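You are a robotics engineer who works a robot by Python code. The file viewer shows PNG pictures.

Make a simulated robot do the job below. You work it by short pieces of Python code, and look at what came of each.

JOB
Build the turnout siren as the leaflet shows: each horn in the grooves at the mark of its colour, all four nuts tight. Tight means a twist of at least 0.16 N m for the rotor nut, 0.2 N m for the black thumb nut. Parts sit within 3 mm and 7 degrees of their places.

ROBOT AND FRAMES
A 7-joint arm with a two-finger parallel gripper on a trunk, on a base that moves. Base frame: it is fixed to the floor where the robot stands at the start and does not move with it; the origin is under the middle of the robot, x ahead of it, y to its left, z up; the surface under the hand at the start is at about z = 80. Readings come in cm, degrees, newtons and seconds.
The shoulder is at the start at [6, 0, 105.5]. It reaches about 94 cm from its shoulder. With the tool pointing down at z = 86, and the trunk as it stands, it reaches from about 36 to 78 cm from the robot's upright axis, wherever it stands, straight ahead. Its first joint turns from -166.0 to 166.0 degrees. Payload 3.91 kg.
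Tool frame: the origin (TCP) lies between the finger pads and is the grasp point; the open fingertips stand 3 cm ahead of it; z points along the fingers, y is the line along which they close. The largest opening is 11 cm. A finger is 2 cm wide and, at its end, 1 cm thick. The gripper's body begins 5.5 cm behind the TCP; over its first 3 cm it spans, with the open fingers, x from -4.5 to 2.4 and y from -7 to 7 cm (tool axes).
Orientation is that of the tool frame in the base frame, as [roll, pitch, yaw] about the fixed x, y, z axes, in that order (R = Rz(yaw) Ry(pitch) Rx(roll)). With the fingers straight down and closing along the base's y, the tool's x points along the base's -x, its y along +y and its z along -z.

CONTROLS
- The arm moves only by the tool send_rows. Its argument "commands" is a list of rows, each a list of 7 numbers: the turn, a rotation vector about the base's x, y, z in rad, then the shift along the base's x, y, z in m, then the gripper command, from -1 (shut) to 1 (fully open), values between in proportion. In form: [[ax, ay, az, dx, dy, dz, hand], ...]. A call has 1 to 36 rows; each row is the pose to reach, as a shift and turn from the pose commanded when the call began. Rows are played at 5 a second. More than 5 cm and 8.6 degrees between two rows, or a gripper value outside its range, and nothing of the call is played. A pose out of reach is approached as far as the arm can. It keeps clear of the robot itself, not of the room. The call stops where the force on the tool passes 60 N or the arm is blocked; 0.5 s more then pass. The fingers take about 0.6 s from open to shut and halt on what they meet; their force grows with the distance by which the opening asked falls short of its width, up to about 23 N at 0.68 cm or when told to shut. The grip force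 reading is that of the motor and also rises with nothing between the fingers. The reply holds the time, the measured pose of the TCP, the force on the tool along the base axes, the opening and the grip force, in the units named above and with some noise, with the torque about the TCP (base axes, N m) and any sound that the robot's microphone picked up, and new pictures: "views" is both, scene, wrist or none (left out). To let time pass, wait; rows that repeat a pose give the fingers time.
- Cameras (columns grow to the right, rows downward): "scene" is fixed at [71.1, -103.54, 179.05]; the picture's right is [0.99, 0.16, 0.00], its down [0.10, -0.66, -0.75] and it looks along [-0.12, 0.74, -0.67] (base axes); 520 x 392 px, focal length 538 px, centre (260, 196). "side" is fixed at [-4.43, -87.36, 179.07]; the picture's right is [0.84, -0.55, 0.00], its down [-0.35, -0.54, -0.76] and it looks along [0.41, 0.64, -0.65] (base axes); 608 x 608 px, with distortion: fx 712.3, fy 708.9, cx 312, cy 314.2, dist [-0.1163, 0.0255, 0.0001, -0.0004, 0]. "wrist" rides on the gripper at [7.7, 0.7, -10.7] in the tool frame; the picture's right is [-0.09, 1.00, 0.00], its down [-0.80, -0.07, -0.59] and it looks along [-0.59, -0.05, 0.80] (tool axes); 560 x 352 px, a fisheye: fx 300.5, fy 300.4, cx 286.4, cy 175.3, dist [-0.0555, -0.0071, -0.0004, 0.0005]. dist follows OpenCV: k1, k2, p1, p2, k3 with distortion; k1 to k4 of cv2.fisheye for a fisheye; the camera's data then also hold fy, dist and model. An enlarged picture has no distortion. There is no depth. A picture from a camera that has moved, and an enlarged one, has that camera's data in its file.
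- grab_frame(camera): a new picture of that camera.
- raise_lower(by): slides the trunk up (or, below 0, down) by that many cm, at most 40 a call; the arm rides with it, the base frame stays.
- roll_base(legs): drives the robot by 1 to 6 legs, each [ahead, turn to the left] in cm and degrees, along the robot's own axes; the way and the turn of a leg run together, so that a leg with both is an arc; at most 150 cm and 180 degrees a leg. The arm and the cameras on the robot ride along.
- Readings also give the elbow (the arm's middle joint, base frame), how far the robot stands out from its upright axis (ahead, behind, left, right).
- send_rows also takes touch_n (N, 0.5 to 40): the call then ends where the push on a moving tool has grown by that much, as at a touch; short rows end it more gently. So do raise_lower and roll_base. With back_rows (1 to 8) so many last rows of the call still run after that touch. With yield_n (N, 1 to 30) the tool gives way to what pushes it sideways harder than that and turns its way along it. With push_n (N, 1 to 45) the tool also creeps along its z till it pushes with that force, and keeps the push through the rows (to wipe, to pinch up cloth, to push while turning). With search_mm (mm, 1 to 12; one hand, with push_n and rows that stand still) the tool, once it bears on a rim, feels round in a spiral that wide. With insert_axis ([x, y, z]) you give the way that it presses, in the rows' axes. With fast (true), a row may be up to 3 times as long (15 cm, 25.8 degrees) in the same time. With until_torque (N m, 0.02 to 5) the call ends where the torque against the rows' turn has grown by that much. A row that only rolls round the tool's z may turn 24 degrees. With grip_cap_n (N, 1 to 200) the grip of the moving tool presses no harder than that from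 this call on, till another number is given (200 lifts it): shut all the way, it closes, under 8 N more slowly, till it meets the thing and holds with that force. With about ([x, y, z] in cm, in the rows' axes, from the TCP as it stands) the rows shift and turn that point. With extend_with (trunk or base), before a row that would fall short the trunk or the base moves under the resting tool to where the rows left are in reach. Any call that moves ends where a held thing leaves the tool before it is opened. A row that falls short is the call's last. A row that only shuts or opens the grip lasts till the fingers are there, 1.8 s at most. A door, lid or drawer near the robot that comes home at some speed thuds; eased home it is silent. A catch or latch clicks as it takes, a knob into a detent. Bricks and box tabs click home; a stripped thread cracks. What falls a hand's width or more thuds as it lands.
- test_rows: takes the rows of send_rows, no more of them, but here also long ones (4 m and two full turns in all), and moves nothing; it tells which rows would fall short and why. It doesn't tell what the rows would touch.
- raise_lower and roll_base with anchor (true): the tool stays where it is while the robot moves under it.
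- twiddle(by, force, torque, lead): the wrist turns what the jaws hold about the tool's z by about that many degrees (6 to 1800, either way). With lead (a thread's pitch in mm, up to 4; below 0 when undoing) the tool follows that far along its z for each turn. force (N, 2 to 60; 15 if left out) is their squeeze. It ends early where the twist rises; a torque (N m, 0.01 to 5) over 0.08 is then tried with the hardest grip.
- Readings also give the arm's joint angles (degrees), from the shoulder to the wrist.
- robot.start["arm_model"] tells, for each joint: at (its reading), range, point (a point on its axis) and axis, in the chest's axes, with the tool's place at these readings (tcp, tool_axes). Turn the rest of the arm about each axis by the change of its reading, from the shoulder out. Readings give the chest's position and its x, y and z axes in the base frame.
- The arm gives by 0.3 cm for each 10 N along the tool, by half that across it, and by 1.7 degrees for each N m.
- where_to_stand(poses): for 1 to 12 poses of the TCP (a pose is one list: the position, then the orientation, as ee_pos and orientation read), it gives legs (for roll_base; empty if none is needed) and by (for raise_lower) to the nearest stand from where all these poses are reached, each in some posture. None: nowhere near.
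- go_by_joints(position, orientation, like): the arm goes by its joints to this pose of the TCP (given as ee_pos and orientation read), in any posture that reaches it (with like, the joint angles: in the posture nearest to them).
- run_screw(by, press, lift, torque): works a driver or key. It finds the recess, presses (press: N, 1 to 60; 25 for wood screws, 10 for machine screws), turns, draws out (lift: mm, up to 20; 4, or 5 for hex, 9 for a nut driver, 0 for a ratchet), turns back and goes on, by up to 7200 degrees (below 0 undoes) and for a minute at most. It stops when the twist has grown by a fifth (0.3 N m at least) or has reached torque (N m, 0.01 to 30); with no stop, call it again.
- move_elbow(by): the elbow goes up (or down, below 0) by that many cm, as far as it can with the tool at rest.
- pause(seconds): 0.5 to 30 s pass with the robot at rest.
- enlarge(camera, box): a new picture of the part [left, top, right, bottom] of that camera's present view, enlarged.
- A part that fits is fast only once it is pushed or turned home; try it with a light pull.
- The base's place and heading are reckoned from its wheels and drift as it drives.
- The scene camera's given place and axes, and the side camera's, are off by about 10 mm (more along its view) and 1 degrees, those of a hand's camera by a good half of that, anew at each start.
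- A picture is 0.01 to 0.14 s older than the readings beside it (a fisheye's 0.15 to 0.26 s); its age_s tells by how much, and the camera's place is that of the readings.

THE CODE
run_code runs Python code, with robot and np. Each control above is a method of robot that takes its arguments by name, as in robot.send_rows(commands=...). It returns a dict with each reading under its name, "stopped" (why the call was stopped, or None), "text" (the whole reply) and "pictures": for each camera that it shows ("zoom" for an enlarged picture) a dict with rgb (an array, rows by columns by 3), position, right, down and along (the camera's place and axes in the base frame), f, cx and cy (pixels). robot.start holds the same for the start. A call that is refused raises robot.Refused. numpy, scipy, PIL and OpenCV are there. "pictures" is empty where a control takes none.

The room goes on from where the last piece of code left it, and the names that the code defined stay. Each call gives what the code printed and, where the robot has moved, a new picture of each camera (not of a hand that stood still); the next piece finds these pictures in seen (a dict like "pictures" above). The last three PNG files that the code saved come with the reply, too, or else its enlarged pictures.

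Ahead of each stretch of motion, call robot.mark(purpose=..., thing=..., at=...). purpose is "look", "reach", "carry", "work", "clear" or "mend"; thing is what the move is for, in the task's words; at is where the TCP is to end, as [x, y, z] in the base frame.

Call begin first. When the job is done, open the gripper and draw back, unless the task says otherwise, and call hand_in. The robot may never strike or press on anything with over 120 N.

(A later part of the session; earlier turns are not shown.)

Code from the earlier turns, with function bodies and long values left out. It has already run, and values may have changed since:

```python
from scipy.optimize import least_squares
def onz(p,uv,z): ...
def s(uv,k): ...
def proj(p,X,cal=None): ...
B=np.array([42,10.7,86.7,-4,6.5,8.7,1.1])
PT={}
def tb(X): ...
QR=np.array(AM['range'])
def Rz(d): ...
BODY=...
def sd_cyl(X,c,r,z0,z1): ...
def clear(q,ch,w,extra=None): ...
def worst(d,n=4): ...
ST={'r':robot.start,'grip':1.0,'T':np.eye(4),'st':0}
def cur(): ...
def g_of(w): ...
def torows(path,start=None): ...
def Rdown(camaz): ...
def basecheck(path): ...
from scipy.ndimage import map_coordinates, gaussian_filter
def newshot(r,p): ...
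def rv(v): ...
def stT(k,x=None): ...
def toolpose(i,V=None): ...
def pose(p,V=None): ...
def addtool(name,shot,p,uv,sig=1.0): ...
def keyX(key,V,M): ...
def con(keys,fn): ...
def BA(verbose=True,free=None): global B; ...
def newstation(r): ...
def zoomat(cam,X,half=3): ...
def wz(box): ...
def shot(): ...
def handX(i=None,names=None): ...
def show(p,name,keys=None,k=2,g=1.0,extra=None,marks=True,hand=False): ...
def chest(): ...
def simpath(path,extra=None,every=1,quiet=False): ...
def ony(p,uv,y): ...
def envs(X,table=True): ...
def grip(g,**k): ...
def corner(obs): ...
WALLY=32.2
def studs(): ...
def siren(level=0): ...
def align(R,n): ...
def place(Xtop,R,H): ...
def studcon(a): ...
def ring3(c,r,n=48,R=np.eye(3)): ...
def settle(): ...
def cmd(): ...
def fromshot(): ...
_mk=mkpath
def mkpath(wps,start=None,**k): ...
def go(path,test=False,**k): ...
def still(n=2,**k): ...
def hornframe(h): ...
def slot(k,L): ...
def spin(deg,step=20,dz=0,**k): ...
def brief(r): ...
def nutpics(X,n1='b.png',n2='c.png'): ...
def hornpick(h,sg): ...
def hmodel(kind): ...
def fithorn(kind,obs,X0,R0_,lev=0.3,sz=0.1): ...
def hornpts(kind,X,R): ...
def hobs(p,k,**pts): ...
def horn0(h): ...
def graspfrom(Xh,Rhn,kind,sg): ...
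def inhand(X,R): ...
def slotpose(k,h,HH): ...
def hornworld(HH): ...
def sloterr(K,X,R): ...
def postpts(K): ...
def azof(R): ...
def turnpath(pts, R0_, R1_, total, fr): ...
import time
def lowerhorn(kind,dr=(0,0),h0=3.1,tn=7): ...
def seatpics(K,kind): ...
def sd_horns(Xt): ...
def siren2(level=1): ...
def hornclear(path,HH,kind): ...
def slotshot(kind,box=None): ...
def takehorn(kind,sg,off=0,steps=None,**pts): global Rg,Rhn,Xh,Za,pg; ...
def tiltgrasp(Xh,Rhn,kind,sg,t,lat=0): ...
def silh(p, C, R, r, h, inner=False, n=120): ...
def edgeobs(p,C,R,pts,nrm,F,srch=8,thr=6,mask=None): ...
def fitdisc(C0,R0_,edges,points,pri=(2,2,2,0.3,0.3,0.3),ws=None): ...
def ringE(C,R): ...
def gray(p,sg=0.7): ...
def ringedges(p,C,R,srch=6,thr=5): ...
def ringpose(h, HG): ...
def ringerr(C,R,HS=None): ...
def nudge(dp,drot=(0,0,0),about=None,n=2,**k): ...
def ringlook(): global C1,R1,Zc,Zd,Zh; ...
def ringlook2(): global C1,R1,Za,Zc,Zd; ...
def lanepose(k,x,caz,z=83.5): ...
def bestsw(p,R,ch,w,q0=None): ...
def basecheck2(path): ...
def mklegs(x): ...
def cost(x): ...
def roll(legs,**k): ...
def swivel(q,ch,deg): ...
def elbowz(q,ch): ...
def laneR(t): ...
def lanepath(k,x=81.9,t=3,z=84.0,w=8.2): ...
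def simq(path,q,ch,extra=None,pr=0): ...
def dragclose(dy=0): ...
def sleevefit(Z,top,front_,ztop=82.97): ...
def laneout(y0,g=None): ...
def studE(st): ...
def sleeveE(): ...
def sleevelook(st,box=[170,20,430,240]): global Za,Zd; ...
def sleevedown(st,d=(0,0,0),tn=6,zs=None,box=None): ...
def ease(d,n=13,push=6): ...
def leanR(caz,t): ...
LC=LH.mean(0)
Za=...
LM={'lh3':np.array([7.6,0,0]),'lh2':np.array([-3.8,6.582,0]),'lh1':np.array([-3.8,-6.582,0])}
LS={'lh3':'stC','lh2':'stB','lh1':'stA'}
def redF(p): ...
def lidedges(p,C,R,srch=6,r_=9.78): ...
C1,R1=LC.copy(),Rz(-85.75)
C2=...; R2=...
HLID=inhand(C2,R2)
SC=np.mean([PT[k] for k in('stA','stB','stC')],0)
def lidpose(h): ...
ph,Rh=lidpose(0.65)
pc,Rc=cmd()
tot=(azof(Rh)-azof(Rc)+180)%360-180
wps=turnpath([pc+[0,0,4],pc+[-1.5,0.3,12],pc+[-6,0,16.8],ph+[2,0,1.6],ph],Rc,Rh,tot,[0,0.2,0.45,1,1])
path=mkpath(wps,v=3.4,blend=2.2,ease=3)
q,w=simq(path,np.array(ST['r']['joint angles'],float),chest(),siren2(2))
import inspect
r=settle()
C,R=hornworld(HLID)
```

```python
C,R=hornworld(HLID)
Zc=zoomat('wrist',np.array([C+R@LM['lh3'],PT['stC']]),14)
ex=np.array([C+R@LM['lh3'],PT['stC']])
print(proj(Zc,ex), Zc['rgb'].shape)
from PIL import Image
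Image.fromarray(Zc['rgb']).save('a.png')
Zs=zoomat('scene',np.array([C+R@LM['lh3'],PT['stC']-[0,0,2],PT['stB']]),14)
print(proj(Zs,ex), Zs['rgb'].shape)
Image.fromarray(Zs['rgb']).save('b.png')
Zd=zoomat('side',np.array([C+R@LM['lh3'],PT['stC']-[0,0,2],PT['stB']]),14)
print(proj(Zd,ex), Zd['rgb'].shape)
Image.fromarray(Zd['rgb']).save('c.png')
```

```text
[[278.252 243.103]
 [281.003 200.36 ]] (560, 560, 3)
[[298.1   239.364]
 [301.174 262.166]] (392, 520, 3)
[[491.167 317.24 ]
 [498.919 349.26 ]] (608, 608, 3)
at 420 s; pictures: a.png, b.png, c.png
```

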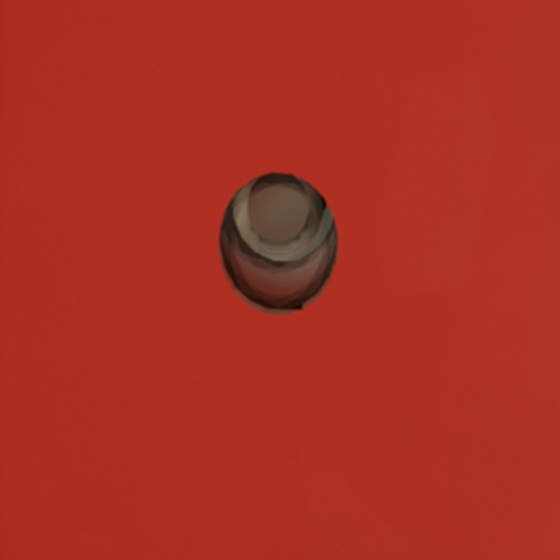

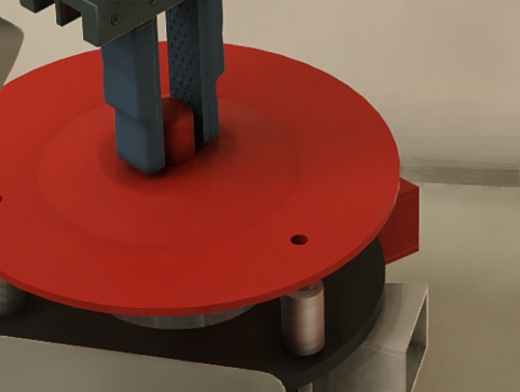

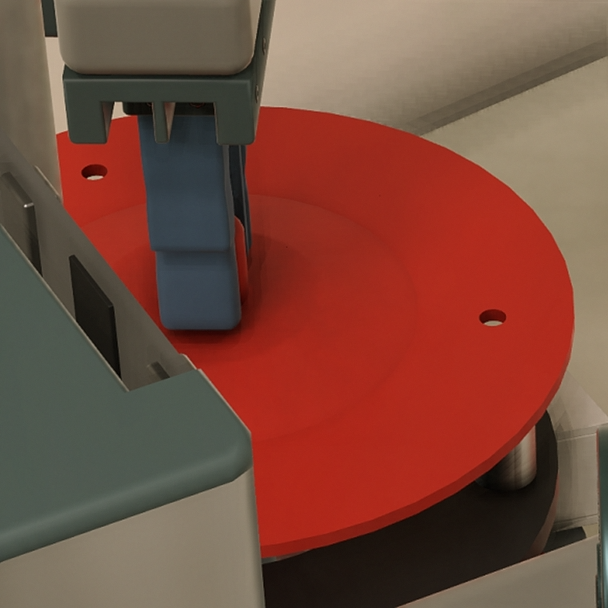

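```python
hC=onz(Zc,(278.5,242),(C+R@LM['lh3'])[2]); sC=onz(Zc,(278.5,208.5),PT['stC'][2]); print(hC,sC,hC-sC, sC-PT['stC'])
Zw=wz([130,0,460,240])
Z2=zoomat('wrist',np.array([C+R@LM['lh2']]),14); Z1=zoomat('wrist',np.array([C+R@LM['lh1']]),14)
for nm,Z_,k in (('a',Z2,'lh2'),('b',Z1,'lh1')):
    print(k,proj(Z_,np.array([C+R@LM[k],C+R@LM[k]-[0,0,0.35],PT[LS[k]]])).round(1)); Image.fromarray(Z_['rgb']).save(nm+'.png')
print(proj(Zd,C+R@LM['lh2']),proj(Zs,C+R@LM['lh1']))
show(Zs,'c.png',keys=['stA','stB','stC'],k=2,marks=False,extra=np.array([PT['stC']+[1.0*np.cos(a),1.0*np.sin(a),-1.26] for a in np.linspace(0,6.28,24)]))
```

```text
[49.089  7.521 95.855] [49.192  7.448 94.785] [-0.103  0.074  1.07 ] [-0.024  0.041  0.   ]
lh2 [[282.4 279.8]
 [290.6 256.2]
 [312.4 194.3]]
lh1 [[277.6 275.8]
 [265.4 252.9]
 [251.1 187.2]]
[[ 93.727 171.264]] [[ -6.72  198.073]]
at 420 s; pictures: a.png, b.png, c.png
```

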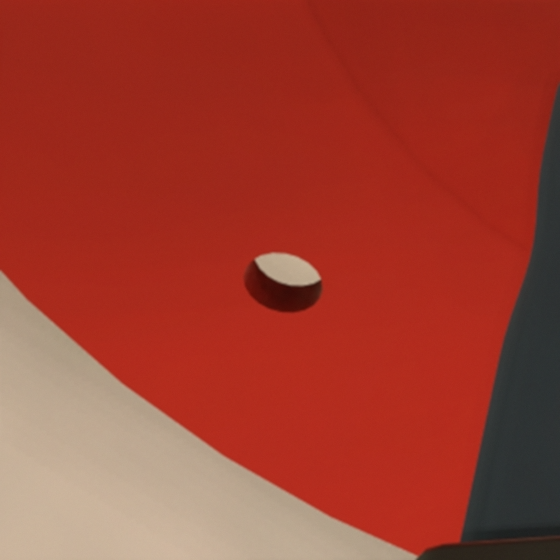

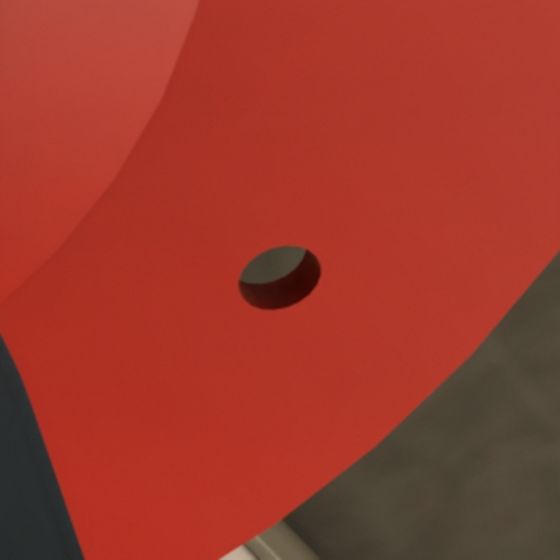

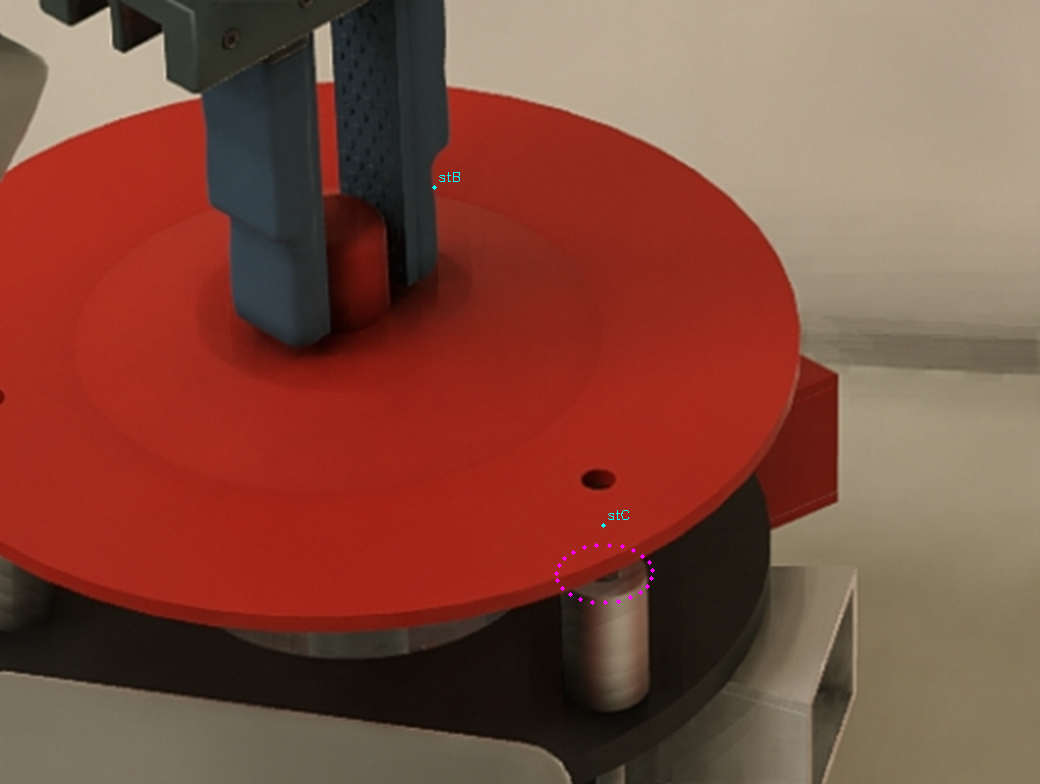

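```python
pts=[(Zc,LM['lh3'],np.array([278.5,242.])),(Z2,LM['lh2'],np.array([283.3,282.])),(Z1,LM['lh1'],np.array([279.5,277.8])),
     (Zs,LM['lh3'],s((598.3,479.7),2)),(Zd,LM['lh3'],np.array([492.8,317.8])),(Zd,LM['lh2'],np.array([94.3,172.]))]
def fitpts(C0,R0_,pts,sig):
    def res(x):
        R_=rv(x[:3])@R0_; C_=C0+x[3:]
        return np.r_[np.concatenate([(proj(p,C_+R_@m)[0]-uv)/sg for (p,m,uv),sg in zip(pts,sig)]),np.degrees(x[:3])/1,x[3:]/0.2]
    o=least_squares(res,np.zeros(6)); print(np.degrees(o.x[:3]).round(2),o.x[3:].round(3),o.fun[:-6].round(1))
    return C0+o.x[3:],rv(o.x[:3])@R0_
C2,R2=fitpts(C,R,pts,[2,2,2,0.6,0.8,0.8])
for k,sn in LS.items(): print(k,sn,C2+R2@LM[k]-PT[sn])
print(sC-PT['stC'])
```

```text
[-0.03  0.27  0.06] [ 0.007 -0.01   0.013] [-0.4 -0.6 -0.2 -1.1  0.5 -0.3 -0.9  0.2 -1.5 -0.2 -0.6 -0.9]
lh3 stC [-0.119  0.115  1.055]
lh2 stB [-0.076  0.137  1.13 ]
lh1 stA [-0.114  0.162  1.163]
[-0.024  0.041  0.   ]
at 420 s; pictures: none, as the robot has not moved
```

```python
r=nudge((0.07,-0.11,-0.45),(0,0,0.24),n=2); time.sleep(0.3); shot()
C,R=hornworld(HLID)
for k,sn in LS.items(): print(k,sn,C+R@LM[k]-PT[sn])
Zc=zoomat('wrist',np.array([C+R@LM['lh3'],PT['stC']]),14)
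print(proj(Zc,np.array([C+R@LM['lh3'],PT['stC']])))
Image.fromarray(Zc['rgb']).save('a.png')
Z2=zoomat('wrist',np.array([C+R@LM['lh2']]),14); Z1=zoomat('wrist',np.array([C+R@LM['lh1']]),14)
for nm,Z_,k in (('b',Z2,'lh2'),('c',Z1,'lh1')):
    print(k,proj(Z_,np.array([C+R@LM[k],C+R@LM[k]-[0,0,0.35],PT[LS[k]]])).round(1)); Image.fromarray(Z_['rgb']).save(nm+'.png')
```

```text
t 420.7 | tcp(table) [43.607  8.241 99.468] err [-0.046  0.103  0.05 ] [ 0.05  0.09 -0.54] | F [-0.3, 0.6, -2.8] open 2.09 22.9 | q [-63.2, 26.1, 28.2, 128.2, -23.9, 30.6, -39.9] 0.8
lh3 stC [0.063 0.046 0.533]
lh2 stB [0.087 0.058 0.603]
lh1 stA [0.067 0.072 0.586]
[[274.352 243.103]
 [286.967 241.355]]
lh2 [[282.4 279.8]
 [290.6 256.2]
 [307.3 242. ]]
lh1 [[277.6 275.8]
 [265.4 252.9]
 [267.6 238.4]]
at 421 s; pictures: scene, wrist, side, a.png, b.png, c.png
```

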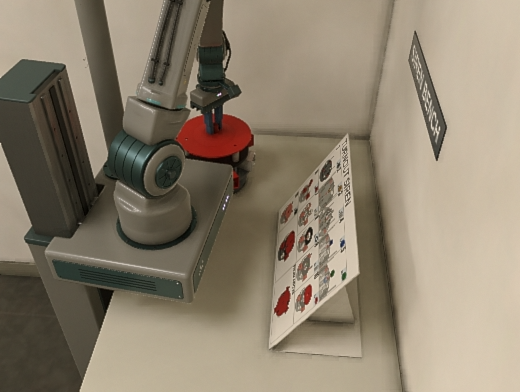

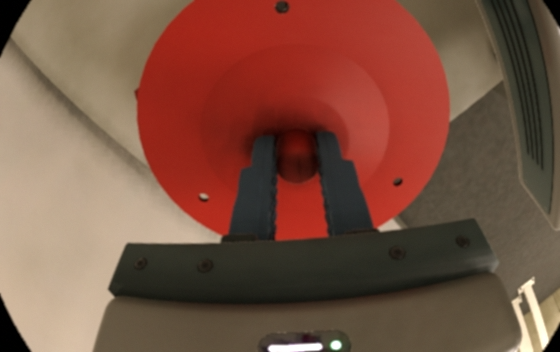

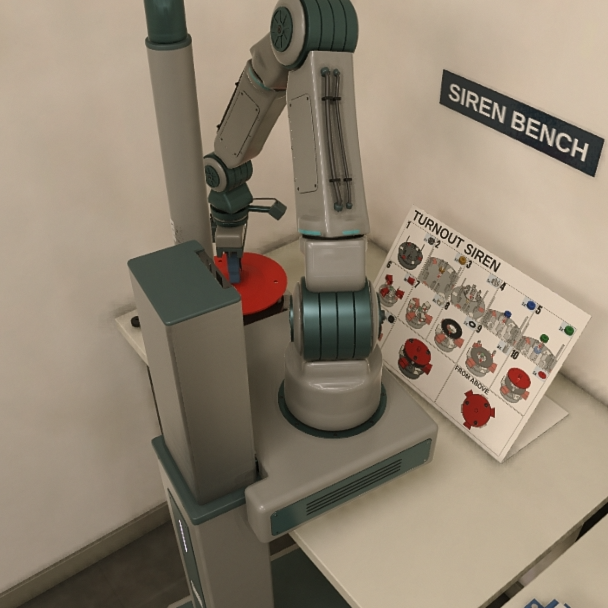

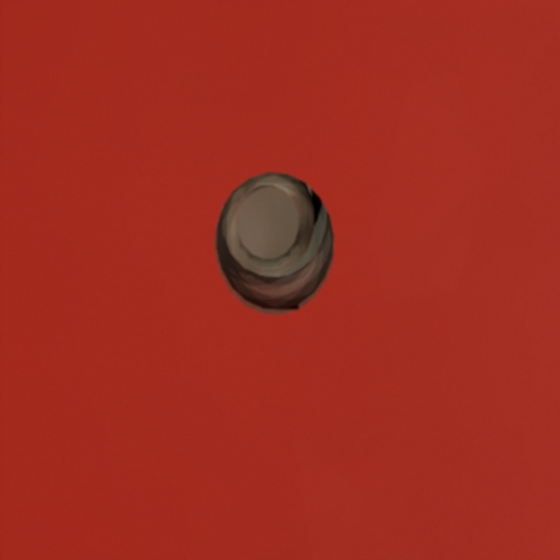

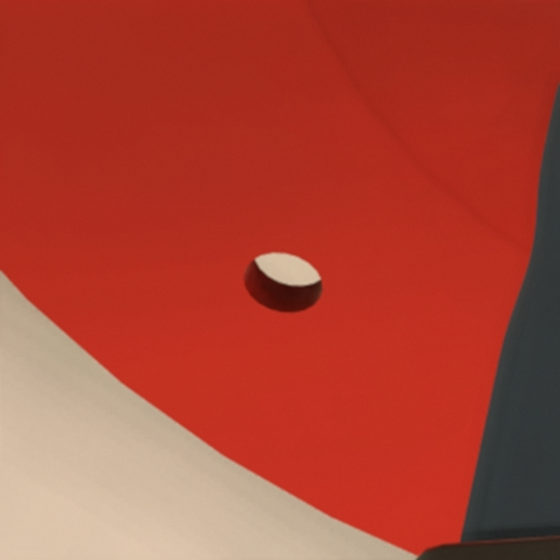

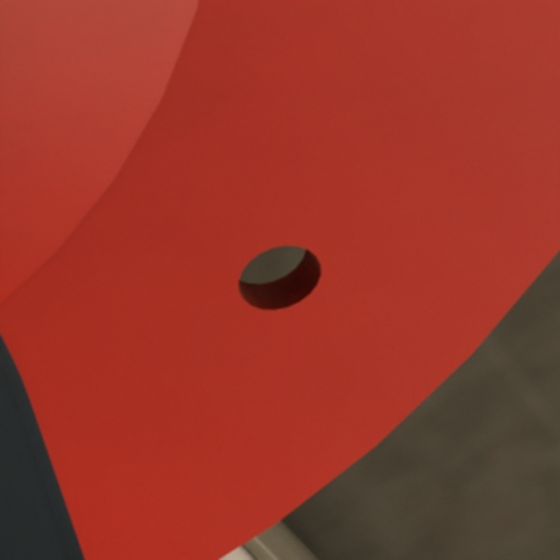

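```python
hC=onz(Zc,(275,242),(C+R@LM['lh3'])[2]); sC=onz(Zc,(267,222),PT['stC'][2]); print(hC,sC,hC-sC, sC-PT['stC'])
Zs=zoomat('scene',np.array([C+R@LM['lh3'],PT['stC']-[0,0,2],C+R@LM['lh1']]),6)
Zd=zoomat('side',np.array([C+R@LM['lh3'],C+R@LM['lh2']]),6)
print(proj(Zs,np.array([C+R@LM['lh3'],C+R@LM['lh1']])),proj(Zd,np.array([C+R@LM['lh3'],C+R@LM['lh2']])))
show(Zs,'a.png',keys=['stA','stB','stC'],k=2,marks=False,extra=np.array([C+R@LM['lh3'],C+R@LM['lh1']]))
show(Zd,'b.png',keys=['stA','stB','stC'],k=2,marks=False,extra=np.array([C+R@LM['lh3'],C+R@LM['lh2']]))
```

```text
[49.281  7.446 95.318] [49.375  7.44  94.785] [-0.094  0.006  0.533] [0.159 0.033 0.   ]
[[464.244 190.956]
 [ 53.768 135.642]] [[551.933 392.799]
 [ 55.654 210.552]]
at 421 s; pictures: a.png, b.png
```

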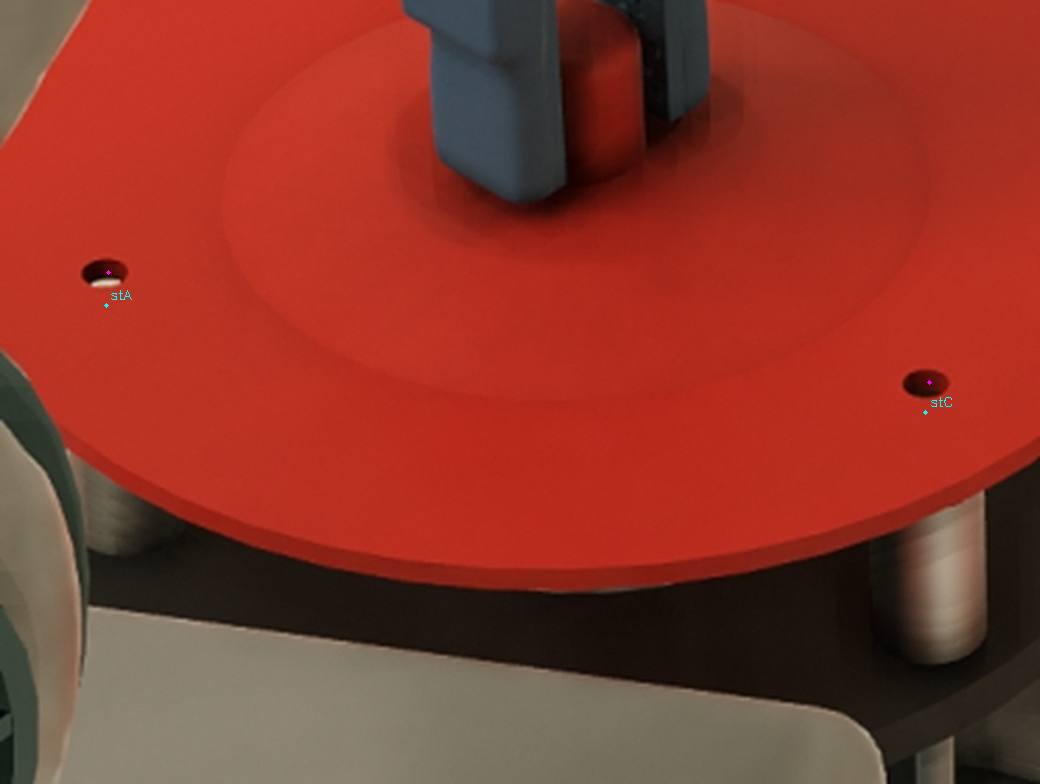

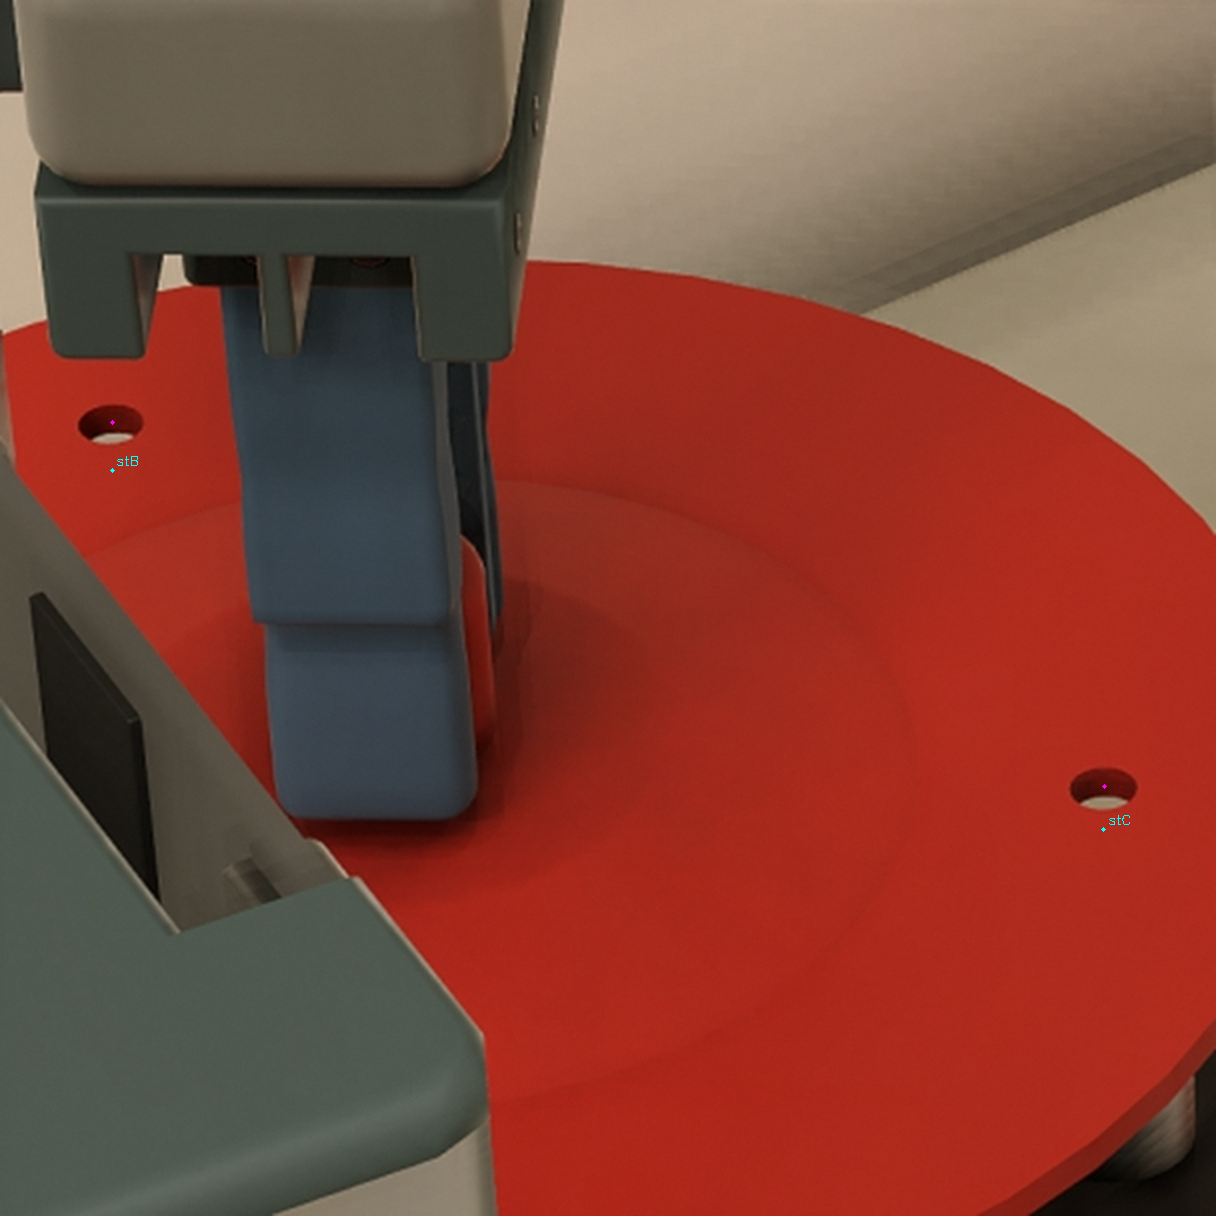

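```python
p,Rr=cmd(); d=np.array([0.05,-0.02,0])
path=[(p+d*f+[0,0,-z],Rr,ST['grip']) for f,z in ((0.8,0.15),(1,0.35),(1,0.6),(1,0.9),(1,1.2),(1,1.45),(1,1.65),(1,1.85))]
r=go(path,touch_n=4); time.sleep(0.3); shot()
C,R=hornworld(HLID)
for k,sn in LS.items(): print(k,sn,C+R@LM[k]-PT[sn])
Zc=zoomat('wrist',np.array([C+R@LM['lh3'],PT['stC']]),14); Image.fromarray(Zc['rgb']).save('a.png')
Zs=zoomat('scene',np.array([C+R@LM['lh3'],PT['stC']-[0,0,2],C+R@LM['lh1']]),6); Image.fromarray(Zs['rgb']).save('b.png')
Zw=wz([130,0,460,240]); Image.fromarray(Zw['rgb']).save('c.png')
```

```text
t 422.7 | tcp(table) [43.73   8.294 98.198] err [0.023 0.185 0.63 ] [ 0.05  0.09 -0.54] | F [-0.3, -0.6, -1.9] open 2.09 23.0 | q [-64.5, 28.0, 26.6, 128.4, -25.7, 28.7, -38.3] 0.8
   ["stopped in row 8: the force on the tool changed by as much as was asked; the commanded pose now lies on the row's line, as far along as the tool got"]
lh3 stC [ 0.164  0.032 -0.752]
lh2 stB [ 0.182  0.04  -0.705]
lh1 stA [ 0.167  0.05  -0.723]
at 423 s; pictures: scene, wrist, side, a.png, b.png, c.png
```

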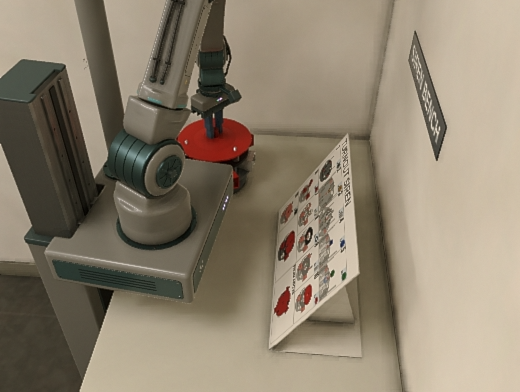

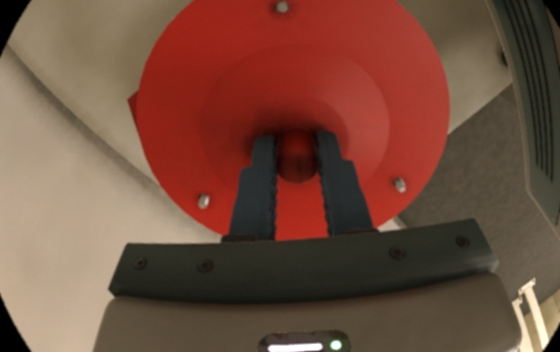

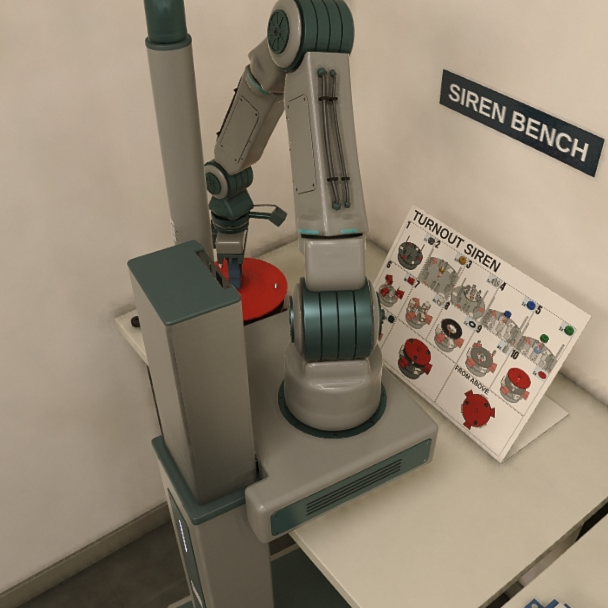

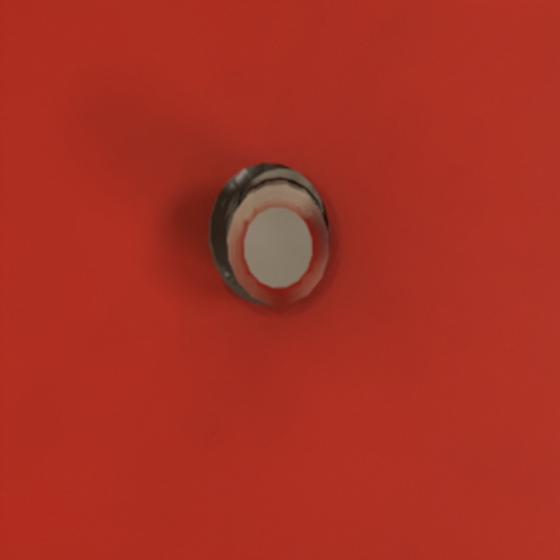

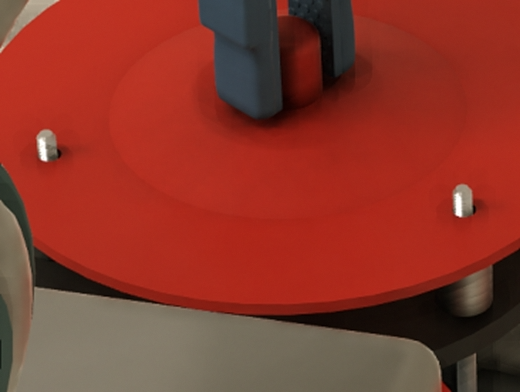

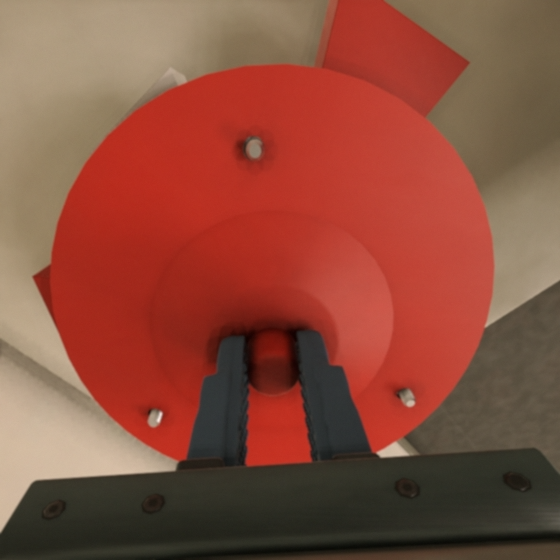

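```python
robot.mark(purpose='work',thing='red lid',at=[float(v) for v in lidpose(-1.26)[0]])
r=still(4,push_n=5); time.sleep(0.3); shot()
C,R=hornworld(HLID)
for k,sn in LS.items(): print(k,sn,C+R@LM[k]-PT[sn])
Zs=zoomat('scene',np.array([C+R@LM['lh3'],PT['stC']-[0,0,2],C+R@LM['lh1']]),6); 
Zd=zoomat('side',np.array([C+R@LM['lh3'],C+R@LM['lh2']]),6)
show(Zs,'a.png',keys=['stA','stB','stC'],k=2,marks=False,extra=np.array([PT[k]-[0,0,0.91] for k in ('stA','stB','stC')]))
show(Zd,'b.png',keys=['stA','stB','stC'],k=2,marks=False,extra=np.array([PT[k]-[0,0,0.91] for k in ('stA','stB','stC')]))
```

```text
['time: 423.7', 'wrist_force: [0.0, 1.2, 2.7]', 'mean force: [0.82, 0.96, 2.3]', 'opening: 2.09', 'finger_force: 22.5']
lh3 stC [ 0.133 -0.117 -0.804]
lh2 stB [ 0.172 -0.097 -0.737]
lh1 stA [ 0.138 -0.074 -0.773]
at 424 s; pictures: scene, wrist, side, a.png, b.png
```

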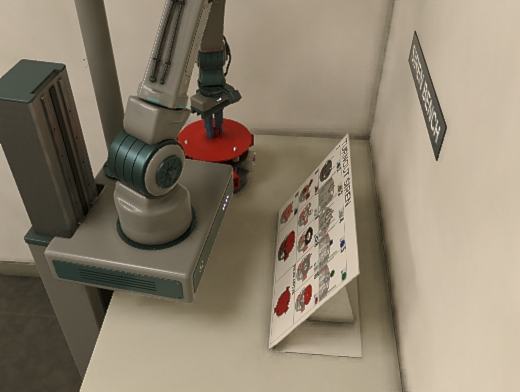

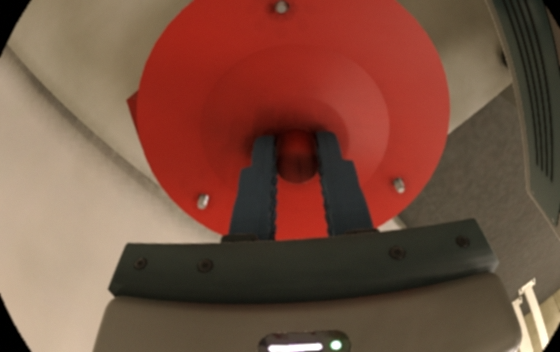

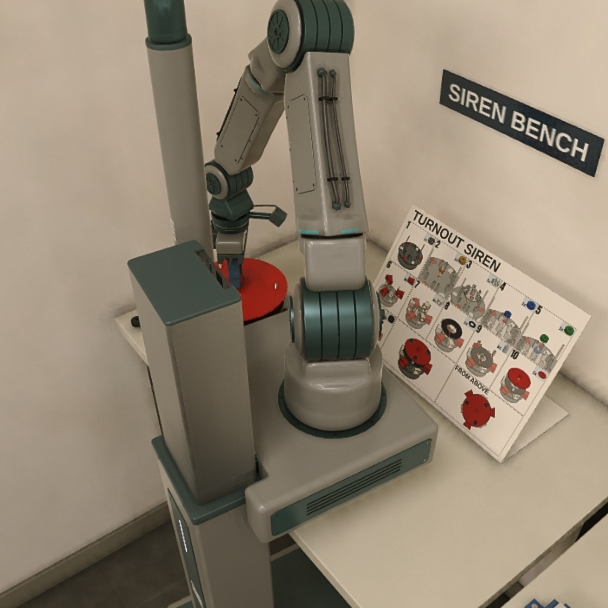

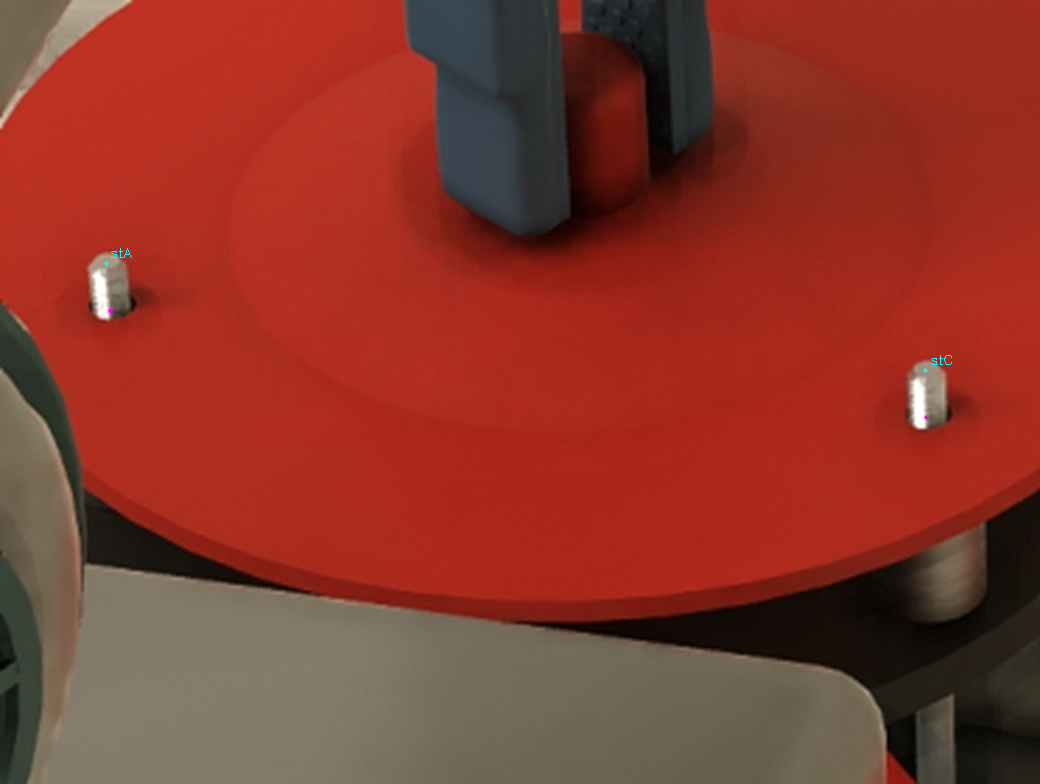

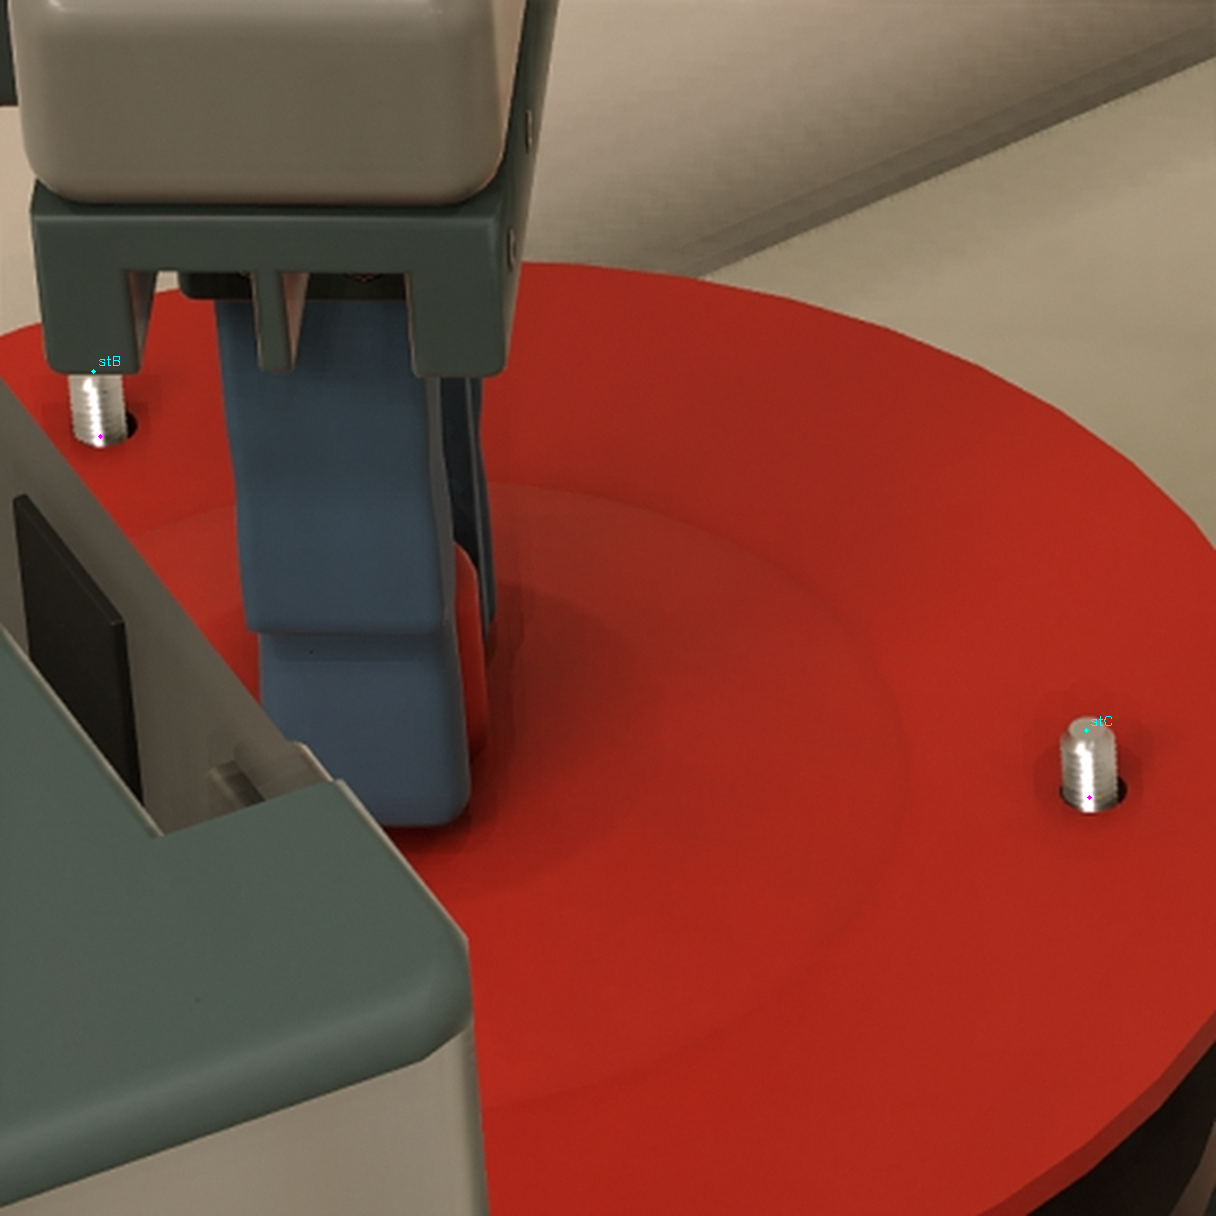

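```python
print([ (k,tb(PT[k]),PT[k]) for k in PT if k.startswith('nut') or k.startswith('st')])
print(ST.keys())
```

```text
[('nut1', array([ 29.11 , -14.607,  81.416]), array([ 30.144, -12.331,  81.416])), ('nut2', array([35.092, 26.429, 81.414]), array([32.961, 29.043, 81.414])), ('nut3', array([28.69 , 25.703, 81.411]), array([26.634, 27.828, 81.411])), ('stA', array([36.584,  5.317, 94.767]), array([36.068,  8.108, 94.767])), ('stB', array([44.59 , 15.767, 94.752]), array([43.249, 19.141, 94.752])), ('stC', array([49.639,  3.609, 94.785]), array([49.216,  7.407, 94.785]))]
dict_keys(['r', 'grip', 'T', 'st', 'shot', 'sg', 'wp', 'from', 'cmd'])
at 424 s; pictures: none, as the robot has not moved
```

```python
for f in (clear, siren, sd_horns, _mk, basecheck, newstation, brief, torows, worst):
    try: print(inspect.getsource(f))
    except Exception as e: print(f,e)
print(chest(), ST['r']['joint angles'], QR)
print(ST['r']['text'])
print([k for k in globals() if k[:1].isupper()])
```

```text
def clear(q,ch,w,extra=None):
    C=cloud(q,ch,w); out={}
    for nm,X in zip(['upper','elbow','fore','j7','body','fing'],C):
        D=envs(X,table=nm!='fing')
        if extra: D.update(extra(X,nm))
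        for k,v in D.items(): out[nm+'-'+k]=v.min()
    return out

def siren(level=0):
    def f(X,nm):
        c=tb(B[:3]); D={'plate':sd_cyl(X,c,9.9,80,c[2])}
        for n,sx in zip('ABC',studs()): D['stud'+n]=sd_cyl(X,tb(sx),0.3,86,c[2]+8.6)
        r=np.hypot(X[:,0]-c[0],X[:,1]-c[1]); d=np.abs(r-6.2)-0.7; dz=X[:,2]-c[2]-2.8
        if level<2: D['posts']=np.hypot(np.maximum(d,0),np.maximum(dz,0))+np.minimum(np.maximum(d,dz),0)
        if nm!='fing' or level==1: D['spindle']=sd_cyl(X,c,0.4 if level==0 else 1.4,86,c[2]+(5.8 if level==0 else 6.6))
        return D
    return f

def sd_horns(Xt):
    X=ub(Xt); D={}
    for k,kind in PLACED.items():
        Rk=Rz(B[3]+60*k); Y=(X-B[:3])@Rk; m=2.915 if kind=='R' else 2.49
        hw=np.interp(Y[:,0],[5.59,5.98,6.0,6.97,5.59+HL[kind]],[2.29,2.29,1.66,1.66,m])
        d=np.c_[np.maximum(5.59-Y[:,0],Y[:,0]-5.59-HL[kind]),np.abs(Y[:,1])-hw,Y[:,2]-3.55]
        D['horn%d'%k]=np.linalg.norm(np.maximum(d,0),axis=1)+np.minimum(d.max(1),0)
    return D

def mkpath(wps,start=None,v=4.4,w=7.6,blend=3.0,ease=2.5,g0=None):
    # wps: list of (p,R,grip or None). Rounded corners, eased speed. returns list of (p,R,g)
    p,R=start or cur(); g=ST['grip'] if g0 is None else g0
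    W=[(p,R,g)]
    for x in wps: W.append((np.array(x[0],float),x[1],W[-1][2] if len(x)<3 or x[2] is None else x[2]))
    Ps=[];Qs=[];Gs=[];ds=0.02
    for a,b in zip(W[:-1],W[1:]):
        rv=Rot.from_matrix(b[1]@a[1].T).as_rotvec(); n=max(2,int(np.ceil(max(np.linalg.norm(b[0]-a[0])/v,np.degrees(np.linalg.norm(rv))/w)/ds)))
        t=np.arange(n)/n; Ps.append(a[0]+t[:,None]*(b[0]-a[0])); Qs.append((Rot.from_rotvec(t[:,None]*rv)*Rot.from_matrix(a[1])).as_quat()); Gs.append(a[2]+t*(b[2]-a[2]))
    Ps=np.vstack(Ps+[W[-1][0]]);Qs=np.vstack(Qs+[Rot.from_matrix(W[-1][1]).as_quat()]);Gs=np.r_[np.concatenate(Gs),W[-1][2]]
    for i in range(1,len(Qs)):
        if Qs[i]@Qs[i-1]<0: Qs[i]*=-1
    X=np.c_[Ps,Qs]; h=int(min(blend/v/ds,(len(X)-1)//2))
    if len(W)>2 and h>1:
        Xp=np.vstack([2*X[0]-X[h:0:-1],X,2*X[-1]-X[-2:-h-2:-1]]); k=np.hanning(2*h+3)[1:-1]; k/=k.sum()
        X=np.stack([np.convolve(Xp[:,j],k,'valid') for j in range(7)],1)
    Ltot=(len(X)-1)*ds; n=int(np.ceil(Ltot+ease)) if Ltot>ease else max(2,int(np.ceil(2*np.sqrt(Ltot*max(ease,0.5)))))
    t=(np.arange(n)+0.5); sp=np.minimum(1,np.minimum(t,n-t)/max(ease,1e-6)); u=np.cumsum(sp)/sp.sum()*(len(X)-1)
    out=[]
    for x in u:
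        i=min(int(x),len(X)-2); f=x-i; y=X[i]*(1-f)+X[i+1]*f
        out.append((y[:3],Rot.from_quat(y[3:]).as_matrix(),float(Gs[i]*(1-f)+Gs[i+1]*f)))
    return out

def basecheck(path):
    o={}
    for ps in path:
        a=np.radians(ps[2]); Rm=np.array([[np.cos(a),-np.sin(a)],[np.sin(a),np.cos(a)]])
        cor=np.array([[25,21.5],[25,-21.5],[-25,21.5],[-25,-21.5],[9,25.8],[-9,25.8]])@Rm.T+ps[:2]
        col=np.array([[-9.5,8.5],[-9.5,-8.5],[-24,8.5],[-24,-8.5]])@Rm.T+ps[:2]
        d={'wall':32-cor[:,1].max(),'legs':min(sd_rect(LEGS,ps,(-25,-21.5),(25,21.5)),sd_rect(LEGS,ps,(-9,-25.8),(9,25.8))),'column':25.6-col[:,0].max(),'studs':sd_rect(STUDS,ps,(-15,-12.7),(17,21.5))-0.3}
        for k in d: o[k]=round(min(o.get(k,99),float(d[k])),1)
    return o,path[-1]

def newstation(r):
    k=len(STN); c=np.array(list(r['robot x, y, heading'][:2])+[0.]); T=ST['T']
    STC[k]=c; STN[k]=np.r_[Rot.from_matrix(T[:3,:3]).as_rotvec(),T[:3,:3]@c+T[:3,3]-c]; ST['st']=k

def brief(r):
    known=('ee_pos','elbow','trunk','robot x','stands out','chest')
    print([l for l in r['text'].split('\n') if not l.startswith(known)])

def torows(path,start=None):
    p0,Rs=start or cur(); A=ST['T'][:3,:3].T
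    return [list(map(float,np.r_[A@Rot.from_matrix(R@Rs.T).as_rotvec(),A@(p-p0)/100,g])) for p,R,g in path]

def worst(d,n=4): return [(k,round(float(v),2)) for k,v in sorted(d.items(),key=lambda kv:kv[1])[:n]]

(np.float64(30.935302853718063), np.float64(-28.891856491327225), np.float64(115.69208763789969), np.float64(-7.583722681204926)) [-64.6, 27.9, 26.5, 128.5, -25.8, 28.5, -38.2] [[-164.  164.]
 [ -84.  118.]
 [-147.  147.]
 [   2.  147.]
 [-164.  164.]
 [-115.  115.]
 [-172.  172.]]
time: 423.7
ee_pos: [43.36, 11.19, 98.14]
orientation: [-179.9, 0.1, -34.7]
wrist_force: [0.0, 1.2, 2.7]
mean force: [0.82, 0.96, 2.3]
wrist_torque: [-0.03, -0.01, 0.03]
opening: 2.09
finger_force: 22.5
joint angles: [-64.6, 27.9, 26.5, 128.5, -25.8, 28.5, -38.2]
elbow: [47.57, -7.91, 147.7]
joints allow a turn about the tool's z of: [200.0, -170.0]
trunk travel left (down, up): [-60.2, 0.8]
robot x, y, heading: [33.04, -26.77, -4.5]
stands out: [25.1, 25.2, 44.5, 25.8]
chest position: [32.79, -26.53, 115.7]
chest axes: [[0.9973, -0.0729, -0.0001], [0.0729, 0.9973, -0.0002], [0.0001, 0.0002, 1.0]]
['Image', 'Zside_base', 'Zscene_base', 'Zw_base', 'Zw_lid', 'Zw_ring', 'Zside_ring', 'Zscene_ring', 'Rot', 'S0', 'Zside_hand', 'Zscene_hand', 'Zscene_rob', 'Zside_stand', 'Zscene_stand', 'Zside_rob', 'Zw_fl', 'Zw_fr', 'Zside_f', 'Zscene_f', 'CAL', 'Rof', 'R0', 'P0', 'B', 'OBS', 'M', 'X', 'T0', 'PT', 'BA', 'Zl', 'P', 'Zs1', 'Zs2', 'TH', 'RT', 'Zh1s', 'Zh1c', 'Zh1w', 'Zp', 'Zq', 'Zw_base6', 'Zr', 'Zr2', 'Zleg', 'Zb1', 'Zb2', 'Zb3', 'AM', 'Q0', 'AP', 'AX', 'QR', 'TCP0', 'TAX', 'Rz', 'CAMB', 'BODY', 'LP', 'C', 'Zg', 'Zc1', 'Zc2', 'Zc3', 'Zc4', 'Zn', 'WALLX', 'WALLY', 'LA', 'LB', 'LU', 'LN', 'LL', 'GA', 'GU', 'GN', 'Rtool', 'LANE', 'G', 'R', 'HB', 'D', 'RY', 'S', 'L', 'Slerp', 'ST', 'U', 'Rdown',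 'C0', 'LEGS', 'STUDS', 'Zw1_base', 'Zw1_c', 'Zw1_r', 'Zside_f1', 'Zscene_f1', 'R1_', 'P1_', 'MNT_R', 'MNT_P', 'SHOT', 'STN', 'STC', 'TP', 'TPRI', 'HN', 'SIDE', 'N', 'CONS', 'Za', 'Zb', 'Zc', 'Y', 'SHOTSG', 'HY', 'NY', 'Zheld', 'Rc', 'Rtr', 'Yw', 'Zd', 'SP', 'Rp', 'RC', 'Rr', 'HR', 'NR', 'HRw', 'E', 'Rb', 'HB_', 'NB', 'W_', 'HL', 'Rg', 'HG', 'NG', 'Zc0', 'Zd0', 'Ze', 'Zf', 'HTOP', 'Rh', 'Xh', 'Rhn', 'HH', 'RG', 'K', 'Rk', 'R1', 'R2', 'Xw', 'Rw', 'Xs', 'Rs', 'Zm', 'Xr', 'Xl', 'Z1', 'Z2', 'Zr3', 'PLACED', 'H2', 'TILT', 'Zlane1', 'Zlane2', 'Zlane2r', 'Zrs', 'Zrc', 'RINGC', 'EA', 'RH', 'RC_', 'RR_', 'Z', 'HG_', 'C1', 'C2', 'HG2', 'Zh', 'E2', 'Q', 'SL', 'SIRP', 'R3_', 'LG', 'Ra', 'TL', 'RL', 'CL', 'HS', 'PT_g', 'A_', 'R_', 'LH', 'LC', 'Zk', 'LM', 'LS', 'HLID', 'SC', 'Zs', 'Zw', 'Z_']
at 424 s; pictures: none, as the robot has not moved
```

```python
print(BODY if len(np.shape(BODY))<2 or len(BODY)<30 else np.array(BODY).min(0), np.array(BODY).max(0)); print(WALLY)
q0=np.array(ST['r']['joint angles']); ch=chest()
def lidobs(X,nm):
    D=sd_horns(X); c=tb(B[:3]); D['lid']=sd_cyl(X,c,9.85,86,93.95); D['knob']=sd_cyl(X,c,1.1,93,98.3)
    r_=np.hypot(X[:,0]-c[0],X[:,1]-c[1]); D['dome']=np.where(r_<5.1,X[:,2]-(93.95+np.minimum(1.0,(5.1-r_)*0.35)),9)
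    if nm=='fing': D.pop('lid'); D['lid']=sd_cyl(X,c,9.85,86,93.9)
    return D
for n in ('nut2','nut3'):
    for az in (-110,-100,-90,-86,-80,-70,-60):
        p=PT[n]+[0,0,2.0]
        path=mkpath([(cur()[0]+[0,0,6],cur()[1],g_of(3.6)),(p+[0,0,20],Rdown(az),None),(p,Rdown(az),None)])
        print(n,az,simq(path[-3:],simq(path,q0,ch)[0],ch,lidobs))
```

```text
[ -4.5   -5.5  -13.82] [10.448  5.5   -5.5  ]
32.2
nut2 -110 (array([-93.663,  59.781,   8.335,  89.08 , -13.622,  32.136,  36.291]), [('body-lwall', 0.93), ('fore-lwall', 1.86), ('j7-lwall', 2.22), ('fing-lwall', 3.23)])
nut2 -100 (array([-92.598,  59.93 ,   9.89 ,  89.077, -16.108,  32.395,  28.109]), [('body-lwall', 0.97), ('fore-lwall', 1.75), ('j7-lwall', 2.15), ('fing-lwall', 3.72)])
nut2 -90 (array([-91.526,  60.106,  11.458,  89.074, -18.59 ,  32.7  ,  19.913]), [('body-lwall', 1.15), ('fore-lwall', 1.64), ('j7-lwall', 2.08), ('body-lid', 2.66)])
nut2 -86 (array([-91.092,  60.185,  12.094,  89.073, -19.589,  32.836,  16.635]), [('body-lwall', 1.26), ('fore-lwall', 1.6), ('j7-lwall', 2.05), ('body-lid', 2.22)])
nut2 -80 (array([-90.44 ,  60.312,  13.052,  89.071, -21.082,  33.055,  11.712]), [('body-lwall', 1.12), ('fore-lwall', 1.54), ('body-lid', 1.66), ('j7-lwall', 2.01)])
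nut2 -70 (array([-89.339,  60.55 ,  14.675,  89.068, -23.585,  33.46 ,   3.504]), [('body-lwall', 0.95), ('body-lid', 1.08), ('fore-lwall', 1.44), ('j7-lwall', 1.95)])
nut2 -60 (array([-88.231,  60.819,  16.315,  89.065, -26.076,  33.916,  -4.728]), [('body-lwall', 0.94), ('body-lid', 0.98), ('fore-lwall', 1.34), ('j7-lwall', 1.9)])
nut3 -110 (array([-100.015,   59.67 ,    8.646,   89.453,  -14.191,   31.954,   43.33 ]), [('body-lwall', 1.66), ('fore-lwall', 2.18), ('j7-lwall', 2.69), ('fing-lwall', 3.95)])
nut3 -100 (array([-98.956,  59.823,  10.187,  89.451, -16.662,  32.222,  35.141]), [('body-lwall', 1.69), ('fore-lwall', 2.09), ('j7-lwall', 2.63), ('fing-lwall', 4.44)])
nut3 -90 (array([-97.89 ,  60.003,  11.742,  89.448, -19.13 ,  32.534,  26.938]), [('body-lwall', 1.87), ('fore-lwall', 1.99), ('j7-lwall', 2.58), ('fing-lwall', 4.99)])
nut3 -86 (array([-97.458,  60.083,  12.373,  89.447, -20.122,  32.673,  23.658]), [('fore-lwall', 1.96), ('body-lwall', 1.99), ('j7-lwall', 2.56), ('fing-lwall', 5.22)])
nut3 -80 (array([-96.809,  60.212,  13.324,  89.445, -21.608,  32.896,  18.73 ]), [('body-lwall', 1.84), ('fore-lwall', 1.91), ('j7-lwall', 2.53), ('fing-lwall', 4.92)])
nut3 -70 (array([-95.716,  60.452,  14.93 ,  89.442, -24.088,  33.307,  10.509]), [('body-lwall', 1.68), ('fore-lwall', 1.82), ('j7-lwall', 2.48), ('fing-lwall', 4.38)])
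nut3 -60 (array([-94.616,  60.723,  16.553,  89.439, -26.557,  33.768,   2.264]), [('body-lwall', 1.66), ('fore-lwall', 1.75), ('j7-lwall', 2.44), ('body-lid', 3.72)])
at 424 s; pictures: none, as the robot has not moved
```

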